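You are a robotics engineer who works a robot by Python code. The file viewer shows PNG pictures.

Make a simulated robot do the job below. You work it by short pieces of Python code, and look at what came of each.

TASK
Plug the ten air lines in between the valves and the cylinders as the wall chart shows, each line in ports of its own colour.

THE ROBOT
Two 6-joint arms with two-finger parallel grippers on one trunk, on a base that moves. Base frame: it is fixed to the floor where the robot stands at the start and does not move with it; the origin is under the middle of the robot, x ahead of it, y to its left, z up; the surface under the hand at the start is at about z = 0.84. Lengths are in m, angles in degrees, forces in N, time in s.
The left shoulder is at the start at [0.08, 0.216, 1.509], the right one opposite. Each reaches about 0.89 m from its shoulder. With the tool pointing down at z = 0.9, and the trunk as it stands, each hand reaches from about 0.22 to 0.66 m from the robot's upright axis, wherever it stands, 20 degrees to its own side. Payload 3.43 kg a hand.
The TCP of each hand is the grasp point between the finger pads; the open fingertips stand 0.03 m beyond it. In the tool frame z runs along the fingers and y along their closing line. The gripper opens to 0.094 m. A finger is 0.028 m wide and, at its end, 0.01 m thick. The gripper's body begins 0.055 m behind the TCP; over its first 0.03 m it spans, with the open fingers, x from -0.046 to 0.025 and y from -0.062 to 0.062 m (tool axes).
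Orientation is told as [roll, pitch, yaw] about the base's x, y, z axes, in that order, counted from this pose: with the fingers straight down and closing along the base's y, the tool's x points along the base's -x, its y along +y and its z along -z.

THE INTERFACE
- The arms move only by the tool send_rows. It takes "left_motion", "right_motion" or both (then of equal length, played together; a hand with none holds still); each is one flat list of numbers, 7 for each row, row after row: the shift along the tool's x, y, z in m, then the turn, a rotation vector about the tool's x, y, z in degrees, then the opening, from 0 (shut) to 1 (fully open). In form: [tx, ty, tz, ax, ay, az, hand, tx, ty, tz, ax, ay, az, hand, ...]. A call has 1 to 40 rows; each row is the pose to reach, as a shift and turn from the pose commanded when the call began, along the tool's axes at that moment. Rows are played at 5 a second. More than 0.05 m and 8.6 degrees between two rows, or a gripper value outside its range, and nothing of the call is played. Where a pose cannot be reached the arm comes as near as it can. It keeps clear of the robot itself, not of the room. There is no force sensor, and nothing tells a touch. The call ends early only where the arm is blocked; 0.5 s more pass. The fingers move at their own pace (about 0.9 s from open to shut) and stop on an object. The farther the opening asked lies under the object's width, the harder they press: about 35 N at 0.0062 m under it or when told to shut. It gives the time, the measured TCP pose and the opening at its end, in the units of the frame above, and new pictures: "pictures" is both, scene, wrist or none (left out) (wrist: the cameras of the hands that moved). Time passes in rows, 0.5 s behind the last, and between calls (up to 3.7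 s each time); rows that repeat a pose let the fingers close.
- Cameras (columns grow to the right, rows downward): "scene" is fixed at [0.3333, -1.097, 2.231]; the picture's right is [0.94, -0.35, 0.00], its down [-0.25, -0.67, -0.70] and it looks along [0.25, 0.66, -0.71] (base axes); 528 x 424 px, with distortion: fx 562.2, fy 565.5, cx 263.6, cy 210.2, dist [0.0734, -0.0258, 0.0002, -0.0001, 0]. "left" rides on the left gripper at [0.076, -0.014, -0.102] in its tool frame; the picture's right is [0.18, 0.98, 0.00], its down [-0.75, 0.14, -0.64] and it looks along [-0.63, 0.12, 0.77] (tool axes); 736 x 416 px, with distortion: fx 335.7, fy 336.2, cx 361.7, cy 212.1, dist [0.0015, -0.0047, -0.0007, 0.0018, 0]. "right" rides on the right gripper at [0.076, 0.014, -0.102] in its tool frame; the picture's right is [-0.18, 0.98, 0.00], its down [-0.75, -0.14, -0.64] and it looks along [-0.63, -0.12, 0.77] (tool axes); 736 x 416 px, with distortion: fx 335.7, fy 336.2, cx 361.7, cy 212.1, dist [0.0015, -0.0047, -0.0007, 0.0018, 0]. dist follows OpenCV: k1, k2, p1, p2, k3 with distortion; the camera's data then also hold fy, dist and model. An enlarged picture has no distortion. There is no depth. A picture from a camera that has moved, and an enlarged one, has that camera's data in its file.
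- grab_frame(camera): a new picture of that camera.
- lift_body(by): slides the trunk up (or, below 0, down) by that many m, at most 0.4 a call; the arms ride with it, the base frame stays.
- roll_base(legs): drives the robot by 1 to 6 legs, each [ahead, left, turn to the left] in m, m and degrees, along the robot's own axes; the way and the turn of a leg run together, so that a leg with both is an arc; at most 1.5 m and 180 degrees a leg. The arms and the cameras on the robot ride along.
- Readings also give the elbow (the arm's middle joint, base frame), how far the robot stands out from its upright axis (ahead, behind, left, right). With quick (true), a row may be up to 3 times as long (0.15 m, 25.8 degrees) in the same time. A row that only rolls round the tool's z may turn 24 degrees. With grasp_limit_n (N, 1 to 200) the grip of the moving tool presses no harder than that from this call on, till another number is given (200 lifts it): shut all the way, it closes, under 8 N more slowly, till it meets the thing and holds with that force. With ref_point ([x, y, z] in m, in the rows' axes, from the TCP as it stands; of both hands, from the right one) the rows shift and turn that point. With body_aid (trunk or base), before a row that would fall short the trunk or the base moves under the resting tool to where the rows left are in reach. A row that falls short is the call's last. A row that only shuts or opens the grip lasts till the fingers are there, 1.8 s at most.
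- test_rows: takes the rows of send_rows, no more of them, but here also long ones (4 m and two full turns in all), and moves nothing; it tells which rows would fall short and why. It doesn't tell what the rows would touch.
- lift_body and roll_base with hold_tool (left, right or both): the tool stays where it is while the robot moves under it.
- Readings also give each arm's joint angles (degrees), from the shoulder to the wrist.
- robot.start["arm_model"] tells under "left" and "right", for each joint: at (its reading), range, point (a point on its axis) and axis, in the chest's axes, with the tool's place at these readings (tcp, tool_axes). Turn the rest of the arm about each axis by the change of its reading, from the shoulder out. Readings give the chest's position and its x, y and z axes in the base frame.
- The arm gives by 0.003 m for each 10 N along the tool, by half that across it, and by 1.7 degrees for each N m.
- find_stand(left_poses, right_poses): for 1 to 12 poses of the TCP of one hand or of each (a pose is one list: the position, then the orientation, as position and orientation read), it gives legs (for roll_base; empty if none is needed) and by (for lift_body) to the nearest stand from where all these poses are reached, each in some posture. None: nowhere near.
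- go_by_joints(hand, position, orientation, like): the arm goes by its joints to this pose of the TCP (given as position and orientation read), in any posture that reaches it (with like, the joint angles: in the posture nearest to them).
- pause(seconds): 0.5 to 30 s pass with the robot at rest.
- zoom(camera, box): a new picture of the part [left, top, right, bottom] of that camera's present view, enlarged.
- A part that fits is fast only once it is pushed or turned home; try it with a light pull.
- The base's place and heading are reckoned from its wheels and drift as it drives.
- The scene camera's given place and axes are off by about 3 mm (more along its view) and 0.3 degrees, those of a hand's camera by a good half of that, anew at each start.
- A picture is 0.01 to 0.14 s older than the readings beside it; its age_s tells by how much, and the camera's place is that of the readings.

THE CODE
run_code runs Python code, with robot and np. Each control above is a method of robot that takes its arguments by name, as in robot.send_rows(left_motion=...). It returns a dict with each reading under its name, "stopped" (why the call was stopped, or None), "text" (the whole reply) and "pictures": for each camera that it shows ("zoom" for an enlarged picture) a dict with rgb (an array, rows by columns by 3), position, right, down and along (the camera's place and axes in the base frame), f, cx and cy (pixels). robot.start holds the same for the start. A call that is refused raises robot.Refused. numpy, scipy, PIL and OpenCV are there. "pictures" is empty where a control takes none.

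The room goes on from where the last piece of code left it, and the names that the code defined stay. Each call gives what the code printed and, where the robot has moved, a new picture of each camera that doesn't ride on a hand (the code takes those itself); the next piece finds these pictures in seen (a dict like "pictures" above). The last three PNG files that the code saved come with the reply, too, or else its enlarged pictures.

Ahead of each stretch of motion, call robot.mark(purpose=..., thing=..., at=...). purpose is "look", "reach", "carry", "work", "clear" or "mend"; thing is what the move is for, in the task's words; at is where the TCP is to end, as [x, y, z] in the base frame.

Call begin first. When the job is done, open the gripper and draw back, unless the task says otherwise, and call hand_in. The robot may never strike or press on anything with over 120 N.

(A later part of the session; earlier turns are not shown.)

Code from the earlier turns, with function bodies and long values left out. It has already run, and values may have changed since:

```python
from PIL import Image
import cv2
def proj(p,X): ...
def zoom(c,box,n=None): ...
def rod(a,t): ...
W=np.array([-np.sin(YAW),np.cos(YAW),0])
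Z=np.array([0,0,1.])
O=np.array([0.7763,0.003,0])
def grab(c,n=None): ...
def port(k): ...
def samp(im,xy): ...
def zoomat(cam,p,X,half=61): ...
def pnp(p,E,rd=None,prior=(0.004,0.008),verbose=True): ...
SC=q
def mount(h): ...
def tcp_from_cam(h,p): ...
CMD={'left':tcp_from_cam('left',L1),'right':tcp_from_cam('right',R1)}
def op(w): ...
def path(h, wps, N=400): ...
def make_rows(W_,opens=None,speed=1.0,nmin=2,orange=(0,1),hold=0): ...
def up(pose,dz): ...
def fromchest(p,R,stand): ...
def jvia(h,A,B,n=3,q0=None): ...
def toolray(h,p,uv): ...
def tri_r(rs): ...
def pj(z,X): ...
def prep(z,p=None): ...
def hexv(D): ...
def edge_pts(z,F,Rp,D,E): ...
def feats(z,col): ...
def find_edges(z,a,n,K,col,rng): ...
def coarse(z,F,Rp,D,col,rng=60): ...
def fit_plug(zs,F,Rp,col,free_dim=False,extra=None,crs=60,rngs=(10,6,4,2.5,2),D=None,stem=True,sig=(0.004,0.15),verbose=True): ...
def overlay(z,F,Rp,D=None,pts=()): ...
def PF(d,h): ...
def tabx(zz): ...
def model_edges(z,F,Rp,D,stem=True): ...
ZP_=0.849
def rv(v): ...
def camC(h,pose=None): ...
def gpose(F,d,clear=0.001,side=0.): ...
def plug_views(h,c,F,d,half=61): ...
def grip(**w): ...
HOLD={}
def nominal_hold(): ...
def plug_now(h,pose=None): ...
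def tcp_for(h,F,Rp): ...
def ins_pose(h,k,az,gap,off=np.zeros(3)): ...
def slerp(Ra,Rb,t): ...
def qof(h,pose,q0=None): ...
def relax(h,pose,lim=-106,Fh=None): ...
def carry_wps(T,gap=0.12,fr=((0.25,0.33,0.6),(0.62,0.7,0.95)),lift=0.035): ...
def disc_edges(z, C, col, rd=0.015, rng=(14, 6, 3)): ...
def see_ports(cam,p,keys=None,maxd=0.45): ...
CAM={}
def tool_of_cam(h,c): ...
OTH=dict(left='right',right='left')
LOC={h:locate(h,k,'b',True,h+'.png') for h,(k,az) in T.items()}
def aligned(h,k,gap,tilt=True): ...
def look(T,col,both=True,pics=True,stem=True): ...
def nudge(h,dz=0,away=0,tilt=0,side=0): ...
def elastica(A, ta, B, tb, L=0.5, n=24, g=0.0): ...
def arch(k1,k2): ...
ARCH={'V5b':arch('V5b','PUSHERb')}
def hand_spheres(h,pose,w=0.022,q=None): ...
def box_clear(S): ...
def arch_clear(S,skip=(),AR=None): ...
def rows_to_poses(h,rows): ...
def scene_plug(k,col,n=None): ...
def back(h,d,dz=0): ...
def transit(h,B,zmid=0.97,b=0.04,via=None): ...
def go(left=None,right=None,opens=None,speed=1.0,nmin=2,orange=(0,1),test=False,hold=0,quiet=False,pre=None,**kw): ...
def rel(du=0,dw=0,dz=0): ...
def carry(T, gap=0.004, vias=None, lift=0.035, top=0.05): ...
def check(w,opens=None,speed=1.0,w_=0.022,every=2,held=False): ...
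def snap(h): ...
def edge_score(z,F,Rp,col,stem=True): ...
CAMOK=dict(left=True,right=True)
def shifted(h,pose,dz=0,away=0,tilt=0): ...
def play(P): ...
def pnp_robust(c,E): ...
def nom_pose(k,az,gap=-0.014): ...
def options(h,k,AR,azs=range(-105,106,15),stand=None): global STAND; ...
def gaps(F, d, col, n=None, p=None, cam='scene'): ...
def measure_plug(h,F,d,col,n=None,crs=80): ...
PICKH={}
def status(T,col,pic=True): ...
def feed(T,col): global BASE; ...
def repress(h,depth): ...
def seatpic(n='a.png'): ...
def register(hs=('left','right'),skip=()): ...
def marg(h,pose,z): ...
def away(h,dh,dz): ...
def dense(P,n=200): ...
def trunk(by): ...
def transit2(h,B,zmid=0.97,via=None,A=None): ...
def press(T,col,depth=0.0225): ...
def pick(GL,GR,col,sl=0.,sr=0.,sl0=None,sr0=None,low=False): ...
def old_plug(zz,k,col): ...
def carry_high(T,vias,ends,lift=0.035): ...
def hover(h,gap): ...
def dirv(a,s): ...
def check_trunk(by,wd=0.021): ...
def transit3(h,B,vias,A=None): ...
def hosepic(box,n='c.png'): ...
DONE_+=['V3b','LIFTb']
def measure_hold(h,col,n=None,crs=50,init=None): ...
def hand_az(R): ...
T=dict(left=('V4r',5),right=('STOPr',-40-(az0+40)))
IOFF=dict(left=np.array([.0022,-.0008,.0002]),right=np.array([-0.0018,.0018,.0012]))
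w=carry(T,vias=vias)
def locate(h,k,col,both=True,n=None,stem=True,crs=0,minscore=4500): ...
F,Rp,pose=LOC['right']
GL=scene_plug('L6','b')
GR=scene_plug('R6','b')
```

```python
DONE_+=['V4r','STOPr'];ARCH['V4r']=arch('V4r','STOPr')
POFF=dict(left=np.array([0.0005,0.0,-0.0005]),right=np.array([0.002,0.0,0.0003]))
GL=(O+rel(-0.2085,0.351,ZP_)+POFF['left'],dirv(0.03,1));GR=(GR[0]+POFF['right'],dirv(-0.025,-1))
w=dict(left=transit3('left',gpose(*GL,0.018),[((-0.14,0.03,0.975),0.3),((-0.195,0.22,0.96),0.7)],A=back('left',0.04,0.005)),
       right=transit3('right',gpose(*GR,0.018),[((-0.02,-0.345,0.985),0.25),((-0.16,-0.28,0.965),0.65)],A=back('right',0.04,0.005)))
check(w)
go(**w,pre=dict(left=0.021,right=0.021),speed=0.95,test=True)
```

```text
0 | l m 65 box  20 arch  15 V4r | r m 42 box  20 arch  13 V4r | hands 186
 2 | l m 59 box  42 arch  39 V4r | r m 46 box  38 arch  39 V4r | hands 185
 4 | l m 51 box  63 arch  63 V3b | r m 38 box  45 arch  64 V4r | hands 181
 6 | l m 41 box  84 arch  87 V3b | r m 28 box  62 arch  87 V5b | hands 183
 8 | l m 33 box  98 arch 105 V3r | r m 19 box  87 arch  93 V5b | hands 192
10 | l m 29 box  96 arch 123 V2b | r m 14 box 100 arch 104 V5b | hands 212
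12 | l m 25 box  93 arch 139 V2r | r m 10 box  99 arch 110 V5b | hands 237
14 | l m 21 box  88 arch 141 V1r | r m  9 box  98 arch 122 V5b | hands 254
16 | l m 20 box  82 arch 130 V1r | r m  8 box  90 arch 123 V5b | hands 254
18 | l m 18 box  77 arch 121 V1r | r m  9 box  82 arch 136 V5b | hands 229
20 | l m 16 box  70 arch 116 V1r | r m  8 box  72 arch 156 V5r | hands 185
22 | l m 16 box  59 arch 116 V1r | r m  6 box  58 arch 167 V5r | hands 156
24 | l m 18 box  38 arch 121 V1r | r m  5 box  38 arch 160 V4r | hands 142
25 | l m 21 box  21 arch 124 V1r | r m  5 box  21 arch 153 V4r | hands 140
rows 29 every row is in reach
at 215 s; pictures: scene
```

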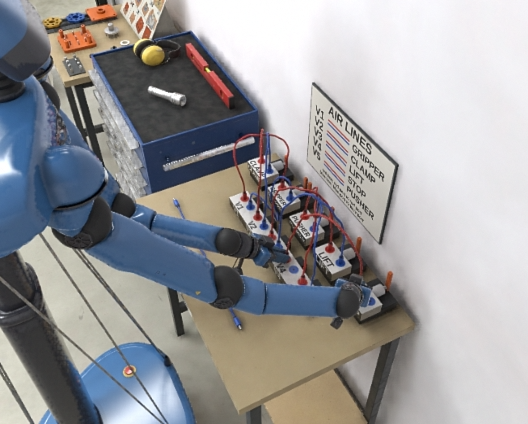

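```python
robot.mark(purpose='reach',thing='blue air line for V4 to STOP',at=[float(x) for x in gpose(*GL)[0]])
r=go(**w,pre=dict(left=0.021,right=0.021),speed=0.95)
print(GL[0],GR[0])
GL=measure_plug('left',*GL,'b','left.png');GR=measure_plug('right',*GR,'b','right.png')
zc=prep(zoom('scene',[255,175,395,330]),SC);im=np.ascontiguousarray(zc['rgb']).copy()
for k,c in (('V5b',(0,255,0)),('V5r',(255,255,0)),('V4r',(0,255,255))):
    for p in pj(zc,ARCH[k]): cv2.circle(im,(int(p[0]),int(p[1])),1,c,-1)
Image.fromarray(im).resize((792,637)).save('c.png')
```

```text
left n 29 err [ 1.2 -1.3 -1.8] [-0.1 -0.   0.1] open 0.0207 trunk 0.069
right n 29 err [-0.8 -1.9  1. ] [ 0.2 -0.1  0. ] open 0.0204 trunk 0.069
[0.5303 0.3284 0.8485] [ 0.5774 -0.2303  0.8493]
fit n [153, 113] of [255, 287] rms 0.23 
left plug [0.528  0.3274 0.8496] d [-0.0845  0.9964  0.0103] h [ 0.0005 -0.0103  0.9999]
fit n [180, 149] of [251, 285] rms 0.25 
right plug [ 0.5773 -0.229   0.8481] d [ 0.0856 -0.9962  0.0157] h [0.0129 0.0168 0.9998]
at 222 s; pictures: scene, left.png, right.png, c.png
```

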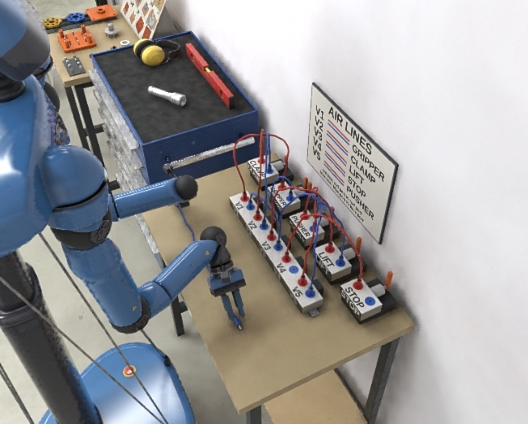

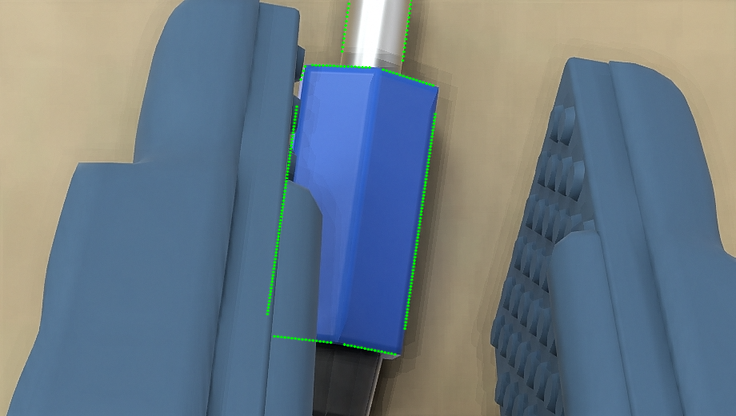

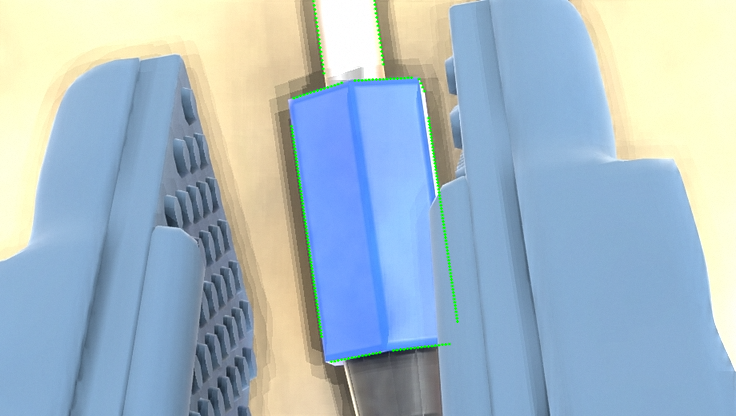

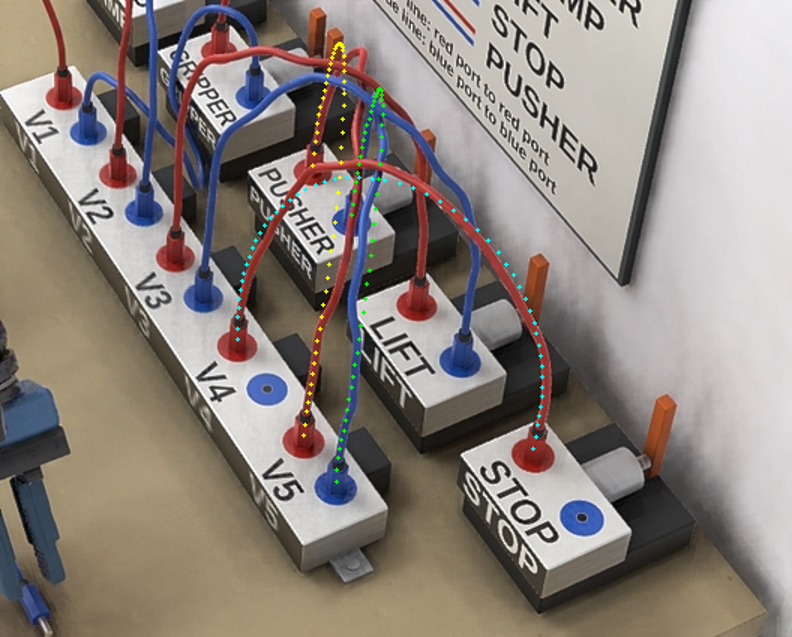

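```python
pick(GL,GR,'b',0,0)
T=dict(left=('V4b',3),right=('STOPb',-30))
IOFF=dict(left=np.array([.0016,-.0007,.0004]),right=np.array([-0.0014,.0022,.0014]))
vias=dict(left=[((-0.205,0.22,0.95),0.48),((-0.18,0.04,1.0),0.85),((-0.09,-0.1,1.02),1.0),((-0.03,-0.121,0.97),1.0)],
          right=[((-0.2,-0.275,0.95),0.48),((-0.11,-0.365,1.0),0.85),((0.03,-0.385,1.035),1.0),((0.11,-0.35,1.0),1.0)])
w=carry(T,vias=vias);w['right'][0]=relax('right',w['right'][0],-107,HOLD['right'][0])
check(w,held=True,speed=0.9)
go(**w,speed=0.9,test=True)
```

```text
left open 0.0134 err [ 1.  -0.1  0.1] None
fit n [150, 113] of [276, 312] rms 0.21 
left held: offset s,h,side mm [ 0.11 -0.46  0.02] theta 50.56 yaw -0.42 roll -1.59
right open 0.0136 err [-1.7 -1.6  1. ] None
fit n [148, 134] of [280, 318] rms 0.24 
right held: offset s,h,side mm [-0.01  1.6  -0.11] theta 51.08 yaw 0.1 roll -2.08
 0 | l m 20 box  14 arch 126 V1r | r m  8 box  14 arch 160 V4r | hands 136 | span 485 hose 208 V1r
 2 | l m 16 box  38 arch 120 V1r | r m  7 box  39 arch 169 V4r | hands 136 | span 475 hose 207 V1r
 4 | l m 15 box  53 arch 119 V1r | r m  6 box  54 arch 172 V4r | hands 145 | span 467 hose 202 V1r
 6 | l m 16 box  65 arch 125 V1r | r m  6 box  67 arch 171 V5r | hands 165 | span 460 hose 193 V1r
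 8 | l m 19 box  75 arch 135 V1r | r m  7 box  76 arch 172 V5r | hands 197 | span 454 hose 184 V3r
10 | l m 23 box  84 arch 150 V1r | r m  9 box  83 arch 172 V5b | hands 237 | span 450 hose 176 V3r
12 | l m 25 box  93 arch 169 V1r | r m  9 box  90 arch 179 V5b | hands 260 | span 445 hose 175 V3r
14 | l m 23 box 103 arch 173 V1r | r m  9 box 101 arch 185 V5b | hands 265 | span 438 hose 176 V3r
16 | l m 20 box 114 arch 179 V1r | r m  8 box 112 arch 184 V5b | hands 263 | span 432 hose 176 V5b
18 | l m 20 box 126 arch 187 V2r | r m  9 box 124 arch 184 V5b | hands 251 | span 424 hose 169 V5b
20 | l m 21 box 138 arch 179 V2b | r m 11 box 136 arch 179 V5b | hands 233 | span 407 hose 165 V5b
22 | l m 25 box 148 arch 164 V3r | r m 16 box 151 arch 167 V5b | hands 209 | span 376 hose 164 V5b
24 | l m 33 box 150 arch 131 V3b | r m 25 box 151 arch 155 V5b | hands 182 | span 334 hose 139 V3b
26 | l m 39 box 136 arch  90 V4r | r m 32 box 126 arch 136 V4r | hands 165 | span 309 hose 99 V4r
28 | l m 45 box 108 arch  56 V4r | r m 40 box  99 arch  92 V4r | hands 147 | span 287 hose 63 V4r
30 | l m 52 box  73 arch  33 V4r | r m 47 box  73 arch  58 V4r | hands 140 | span 267 hose 39 V4r
32 | l m 60 box  36 arch  22 V4r | r m 54 box  35 arch  46 V4r | hands 151 | span 256 hose 19 V5r
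34 | l m 61 box   3 arch  23 V4r | r m 45 box   2 arch  44 V4r | hands 160 | span 256 hose 7 V5b
rows 35 every row is in reach
at 223 s; pictures: scene, left.png, right.png
```

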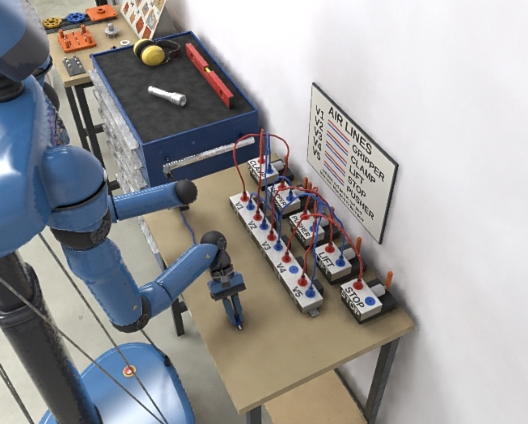

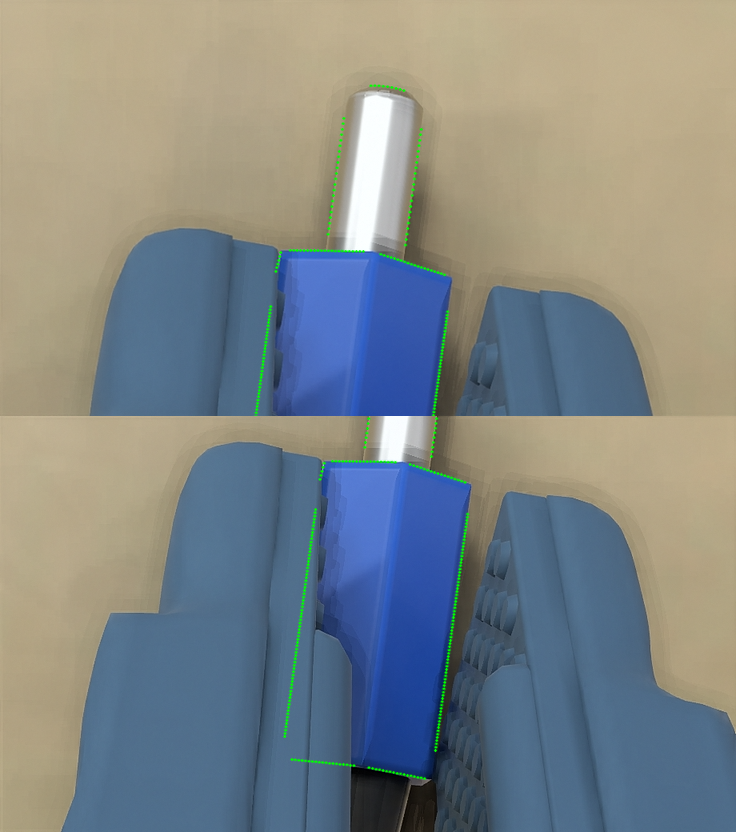

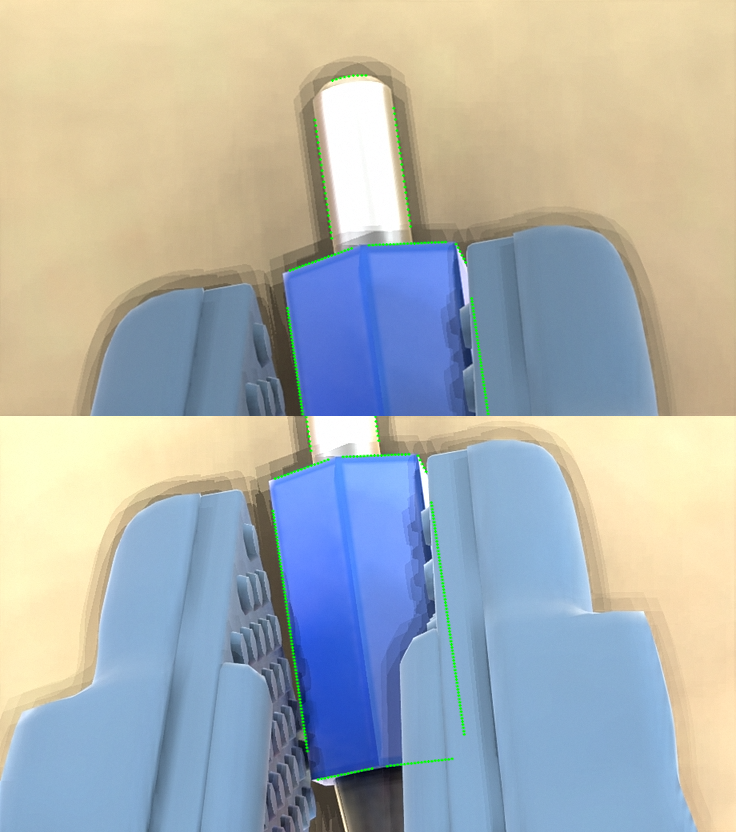

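```python
robot.mark(purpose='carry',thing='blue air line from V4 to STOP',at=[float(x) for x in w['left'][-1][0]])
r=go(**{h:v[:3] for h,v in w.items()},speed=0.85)
hosepic([180,150,400,390])
```

```text
left n 25 err [ 2.1 -1.2  1.5] [-0.3 -0.1 -0. ] open 0.0134 trunk 0.069
right n 25 err [-1.5 -1.5 -0. ] [-0.  -0.1  0. ] open 0.0136 trunk 0.069
at 229 s; pictures: scene, c.png
```

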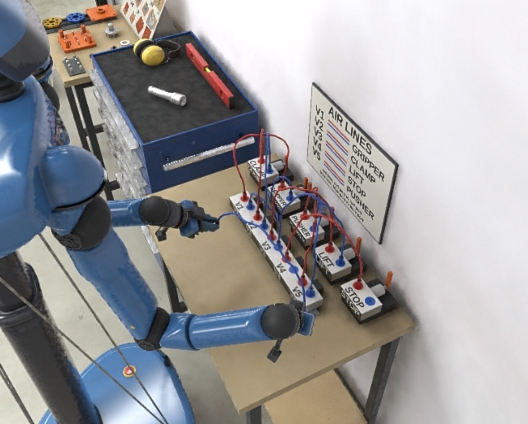

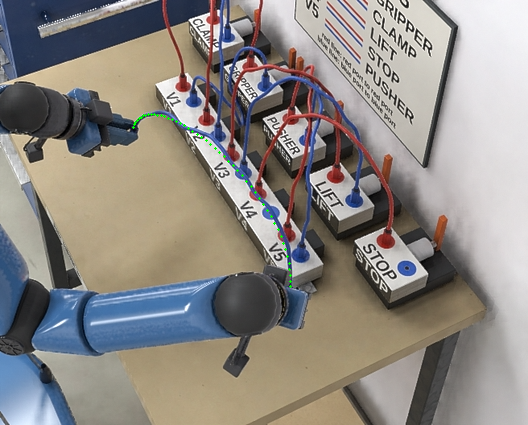

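```python
r=go(**{h:v[3:] for h,v in w.items()},speed=0.75)
OFF={h:IOFF[h].copy() for h in T}
look(T,'b')
hosepic([220,150,420,350])
```

```text
left n 14 err [ 0.4 -0.6  1. ] [ 0.1 -0.1  0.1] open 0.0134 trunk 0.069
right n 14 err [-3.4  0.6  0.8] [-0.2  0.1 -0.2] open 0.0136 trunk 0.069
left discs ['V3r', 'V3b', 'V4r', 'V4b', 'V5r', 'V5b'] dropped [] score 582 off mm [2.32 0.14 1.69]
right discs ['PUSHERb', 'LIFTr', 'LIFTb', 'STOPr', 'STOPb'] dropped [] score 584 off mm [-1.71  2.31  1.8 ]
left V4b tip-port mm: toward hand -0.50 (own cam 0.13, earlier grip -0.50) side -1.25 up 5.18 tilt toward hand 0.3 side -0.6
   hold s,h,side [ 0.06 -0.45  0.2 ] theta 50.6
   side view: depth shift 0.6 mm, tilt -1, score 3077
right STOPb tip-port mm: toward hand 0.18 (own cam 0.56, earlier grip 0.17) side -0.08 up 4.44 tilt toward hand -0.0 side 0.3
   hold s,h,side [-0.03  1.61 -0.2 ] theta 51.1
at 232 s; pictures: scene, left.png, right.png, c.png
```

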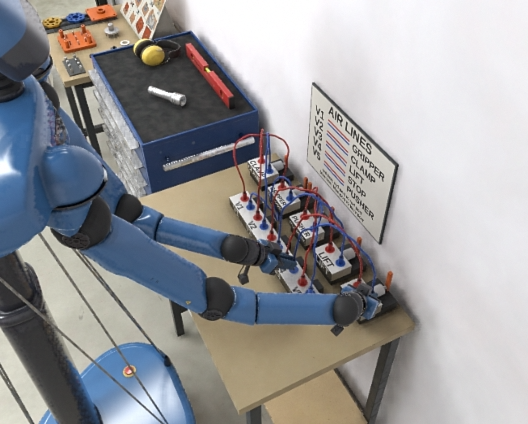

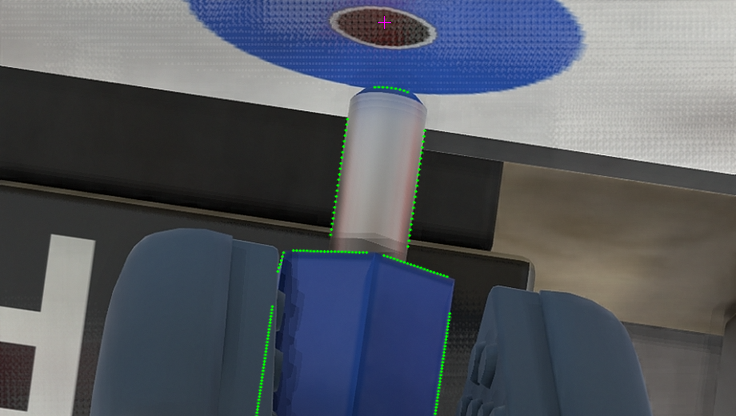

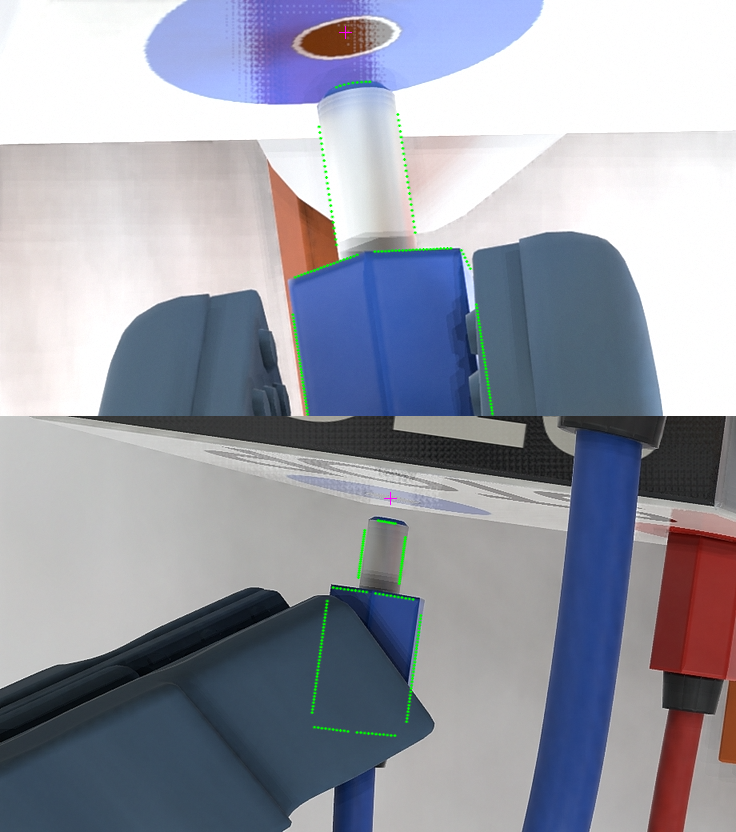

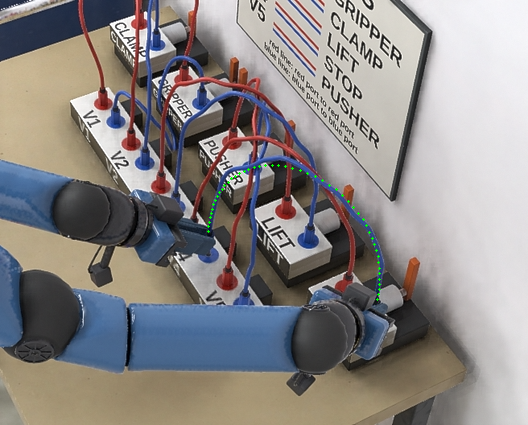

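```python
feed(T,'b')
```

```text
left n 5 err [ 1.2 -1.1  2.1] [ 0.2 -0.5  0.3] open 0.0134 trunk 0.069
right n 5 err [-3.7 -1.4  2.8] [-0.1 -0.2  0. ] open 0.0136 trunk 0.069
left discs ['V3r', 'V3b', 'V4r', 'V4b', 'V5r', 'V5b'] dropped [] score 599 off mm [ 1.75 -0.04  2.65]
right discs ['LIFTr', 'LIFTb', 'STOPr', 'STOPb'] dropped [] score 502 off mm [-2.19  1.92  2.75]
left V4b tip (if no slip) toward 0.23 side 0.13 up -4.32 tilt -0.4 0.0
right STOPb tip (if no slip) toward 0.32 side 0.13 up -4.38 tilt -0.4 0.2
at 234 s; pictures: scene, st.png
```

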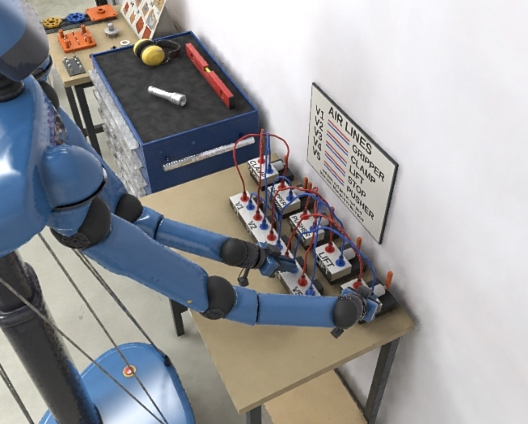

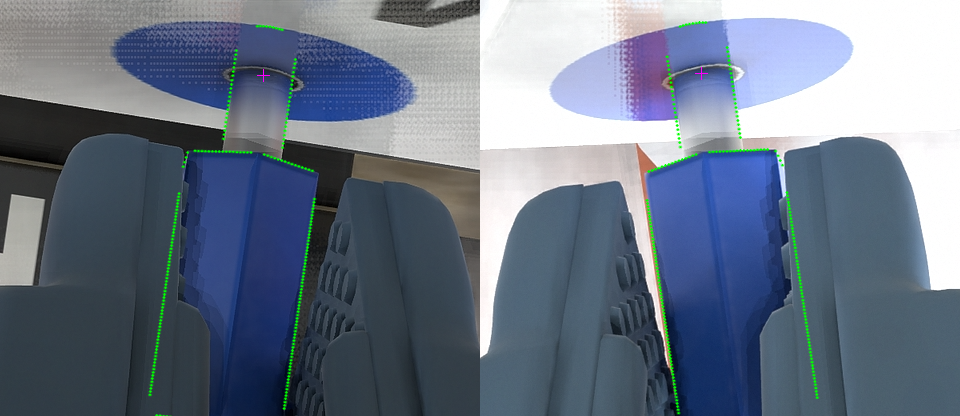

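```python
press(T,'b')
```

```text
left err [ 0.8 -2.1 -1.5] open 0.0134 None
right err [-2.2  0.6 -1.4] open 0.0136 None
left discs ['V3r', 'V3b', 'V4r', 'V4b', 'V5r', 'V5b'] dropped [] score 554 off mm [ 2.83 -0.01 -0.88]
right discs ['LIFTb', 'STOPr'] dropped [] score 206 off mm [-1.62  2.32 -0.57]
left V4b tip (if no slip) toward -0.06 side 0.30 up -14.06 tilt 0.1 0.2
right STOPb tip (if no slip) toward 0.38 side 0.06 up -13.88 tilt 0.1 -0.0
at 235 s; pictures: scene, st.png
```

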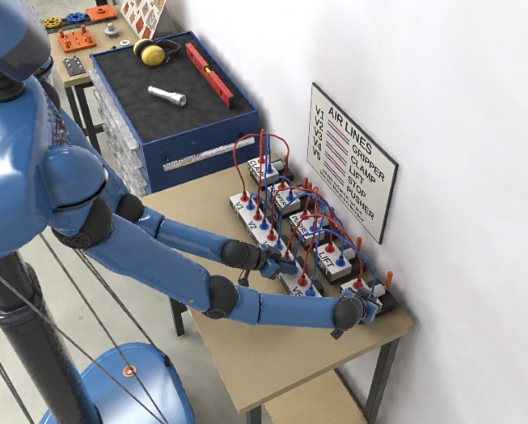

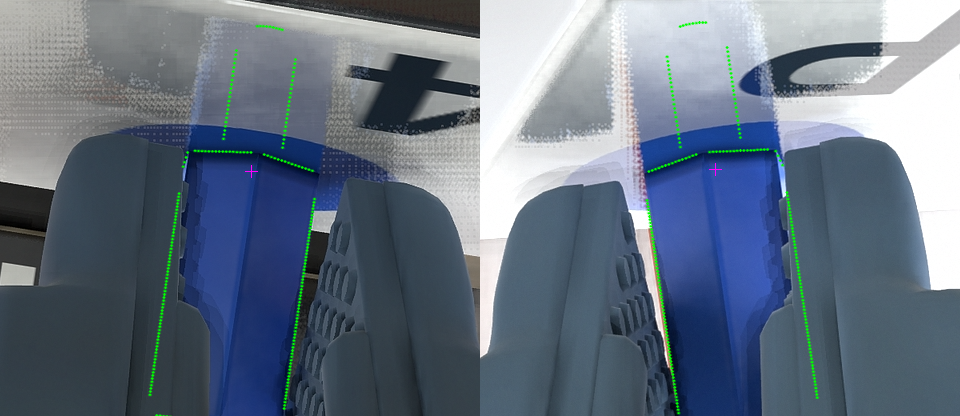

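```python
DONE_+=['V4b','STOPb'];ARCH['V4b']=arch('V4b','STOPb')
wl=[back('left',0.04,0.005),(O+rel(-0.14,-0.07,0.97),CMD['left'][1]),relax('left',(O+rel(-0.2,0.1,1.0),nom_pose('V3r',5)[1]),-100)]
wr=[back('right',0.04,0.005),(O+rel(-0.05,-0.385,0.99),CMD['right'][1]),relax('right',(O+rel(-0.2,-0.31,1.0),nom_pose('V5b',-20)[1]),-100)]
w=dict(left=wl,right=wr);check(w,w_=0.021)
robot.mark(purpose='clear',thing='the ten air lines',at=[float(x) for x in wr[-1][0]])
r=go(**w,pre=dict(left=0.021,right=0.021),opens=dict(left=1.,right=1.),orange=(0.45,0.95),speed=0.85)
grab('left','a.png');grab('right','b.png');zc=zoom('scene',[215,115,405,330]);Image.fromarray(np.asarray(zc['rgb'])).resize((1056,850),Image.LANCZOS).save('c.png')
```

```text
0 | l m 62 box  20 arch  16 V4b | r m 47 box  20 arch  10 V4b | hands 162
 2 | l m 57 box  49 arch  51 V4b | r m 49 box  47 arch  51 V4b | hands 153
 4 | l m 52 box  85 arch  92 V4r | r m 40 box  98 arch 117 V4b | hands 165
 6 | l m 41 box 109 arch 127 V3b | r m 34 box 124 arch 146 V5b | hands 188
 8 | l m 30 box 120 arch 153 V3r | r m 33 box 129 arch 166 V5b | hands 224
10 | l m 22 box 128 arch 167 V2b | r m 27 box 130 arch 185 V5b | hands 264
11 | l m 20 box 130 arch 171 V2r | r m 24 box 130 arch 193 V5b | hands 275
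rows 15 right hand would fall short: row 15 (row 15: the arm would meet the robot's body; short by 0.012 m and 1.0 degrees; the last pose is in reach with the trunk moved by -0.1 m; with body_aid the robot looks for a place from which the rows are in reach)
Traceback (most recent call last):
  File "code132", line 7, in <module>
    r=go(**w,pre=dict(left=0.021,right=0.021),opens=dict(left=1.,right=1.),orange=(0.45,0.95),speed=0.85)
  File "code41", line 14, in go
    raise RuntimeError('not reachable')
RuntimeError: not reachable
at 235 s; pictures: scene
```

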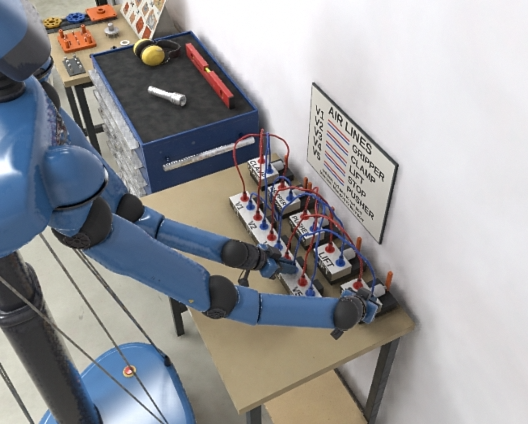

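```python
wl[-1]=relax('left',(O+rel(-0.18,0.1,1.0),nom_pose('V3r',5)[1]),-100)
wr[-1]=relax('right',(O+rel(-0.15,-0.33,1.01),nom_pose('V5b',-15)[1]),-100)
w=dict(left=wl,right=wr)
robot.mark(purpose='clear',thing='the ten air lines',at=[float(x) for x in wr[-1][0]])
r=go(**w,pre=dict(left=0.021,right=0.021),opens=dict(left=1.,right=1.),orange=(0.45,0.95),speed=0.85)
grab('left','a.png');grab('right','b.png');zc=zoom('scene',[215,115,405,330]);Image.fromarray(np.asarray(zc['rgb'])).resize((1056,850),Image.LANCZOS).save('c.png')
```

```text
left n 14 err [ 0.3 -1.4 -0.2] [-0.2  0.1  0. ] open 0.0938 trunk 0.069
right n 14 err [-1.6 -0.4  2. ] [ 0.1 -0.2  0.1] open 0.094 trunk 0.069
at 239 s; pictures: scene, a.png, b.png, c.png
```

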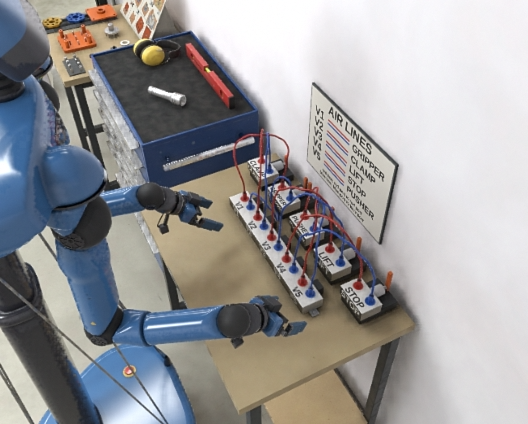

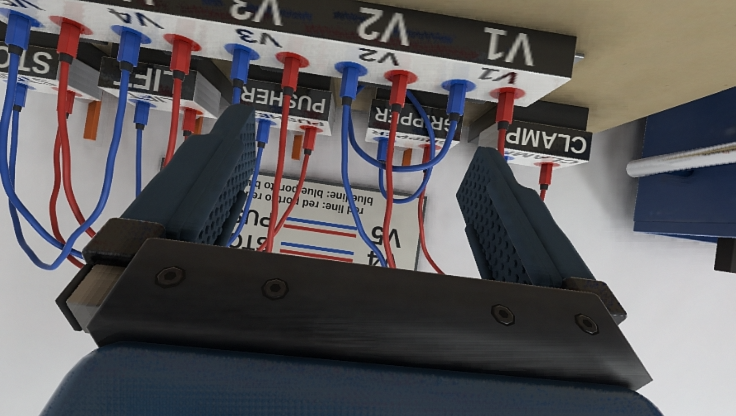

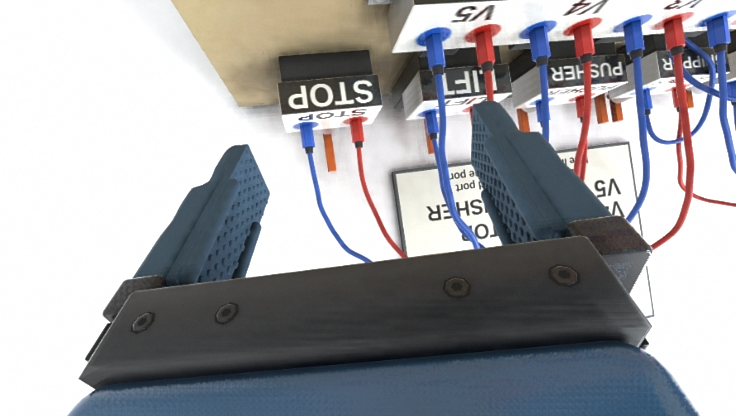

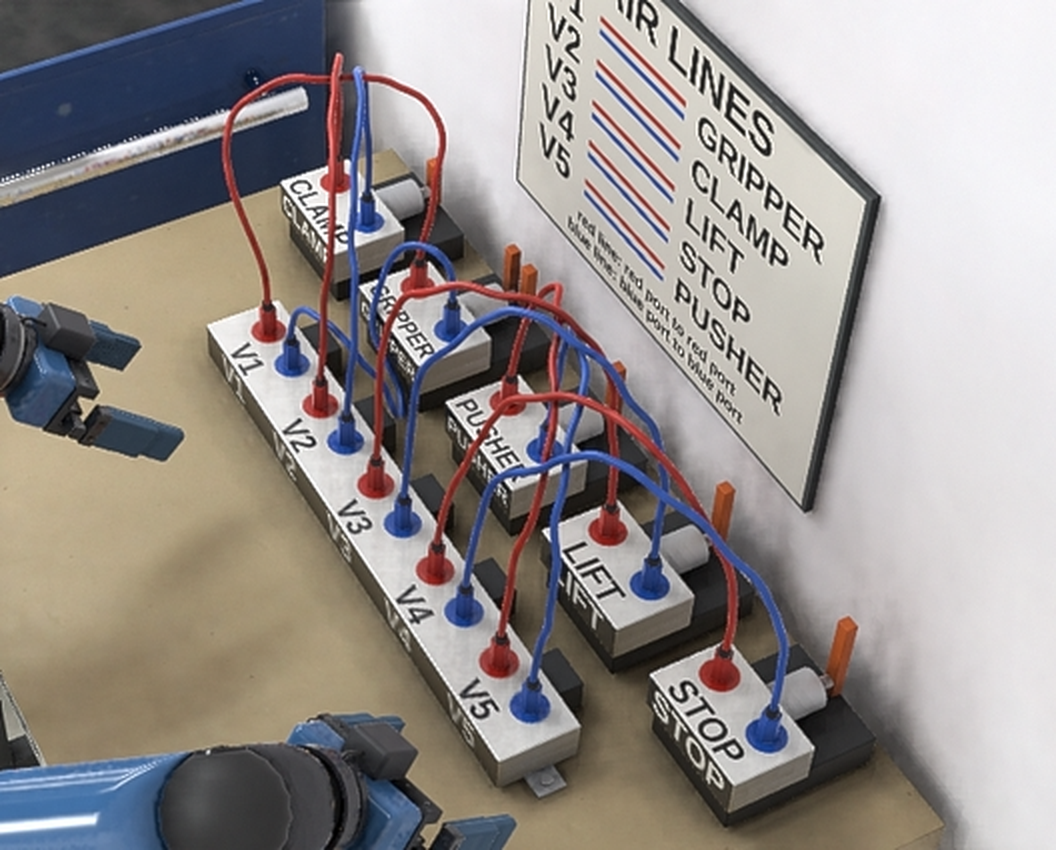

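```python
from PIL import Image
r = robot.grab_frame(camera="scene")
Image.fromarray(np.asarray(r["pictures"]["scene"]["rgb"]).astype("uint8")).resize((1056,848), Image.LANCZOS).save("final_scene.png")
for c in ("left","right"):
    r = robot.grab_frame(camera=c)
    Image.fromarray(np.asarray(r["pictures"][c]["rgb"]).astype("uint8")).save(f"final_{c}.png")
print(r["text"][:1500])
```

```text
taken
at 239 s; pictures: final_scene.png, final_left.png, final_right.png
```

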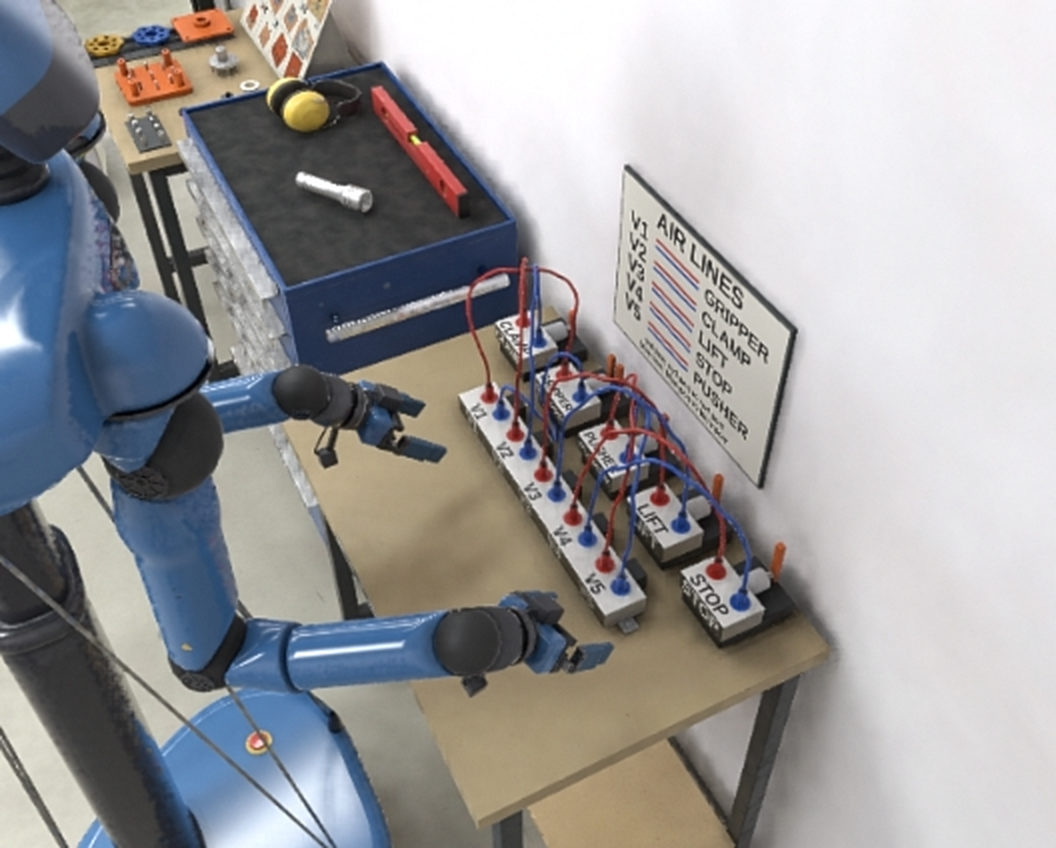

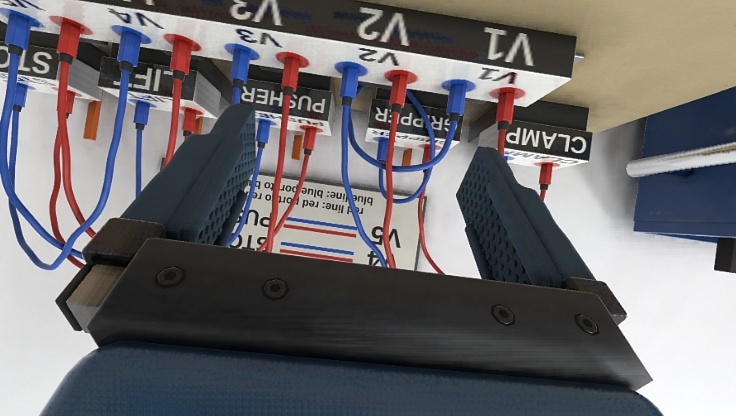

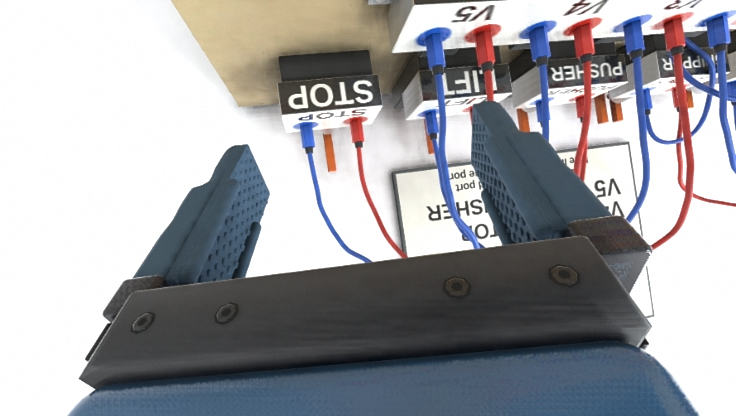

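Request:
hand_in()

```text
Handed in.
```

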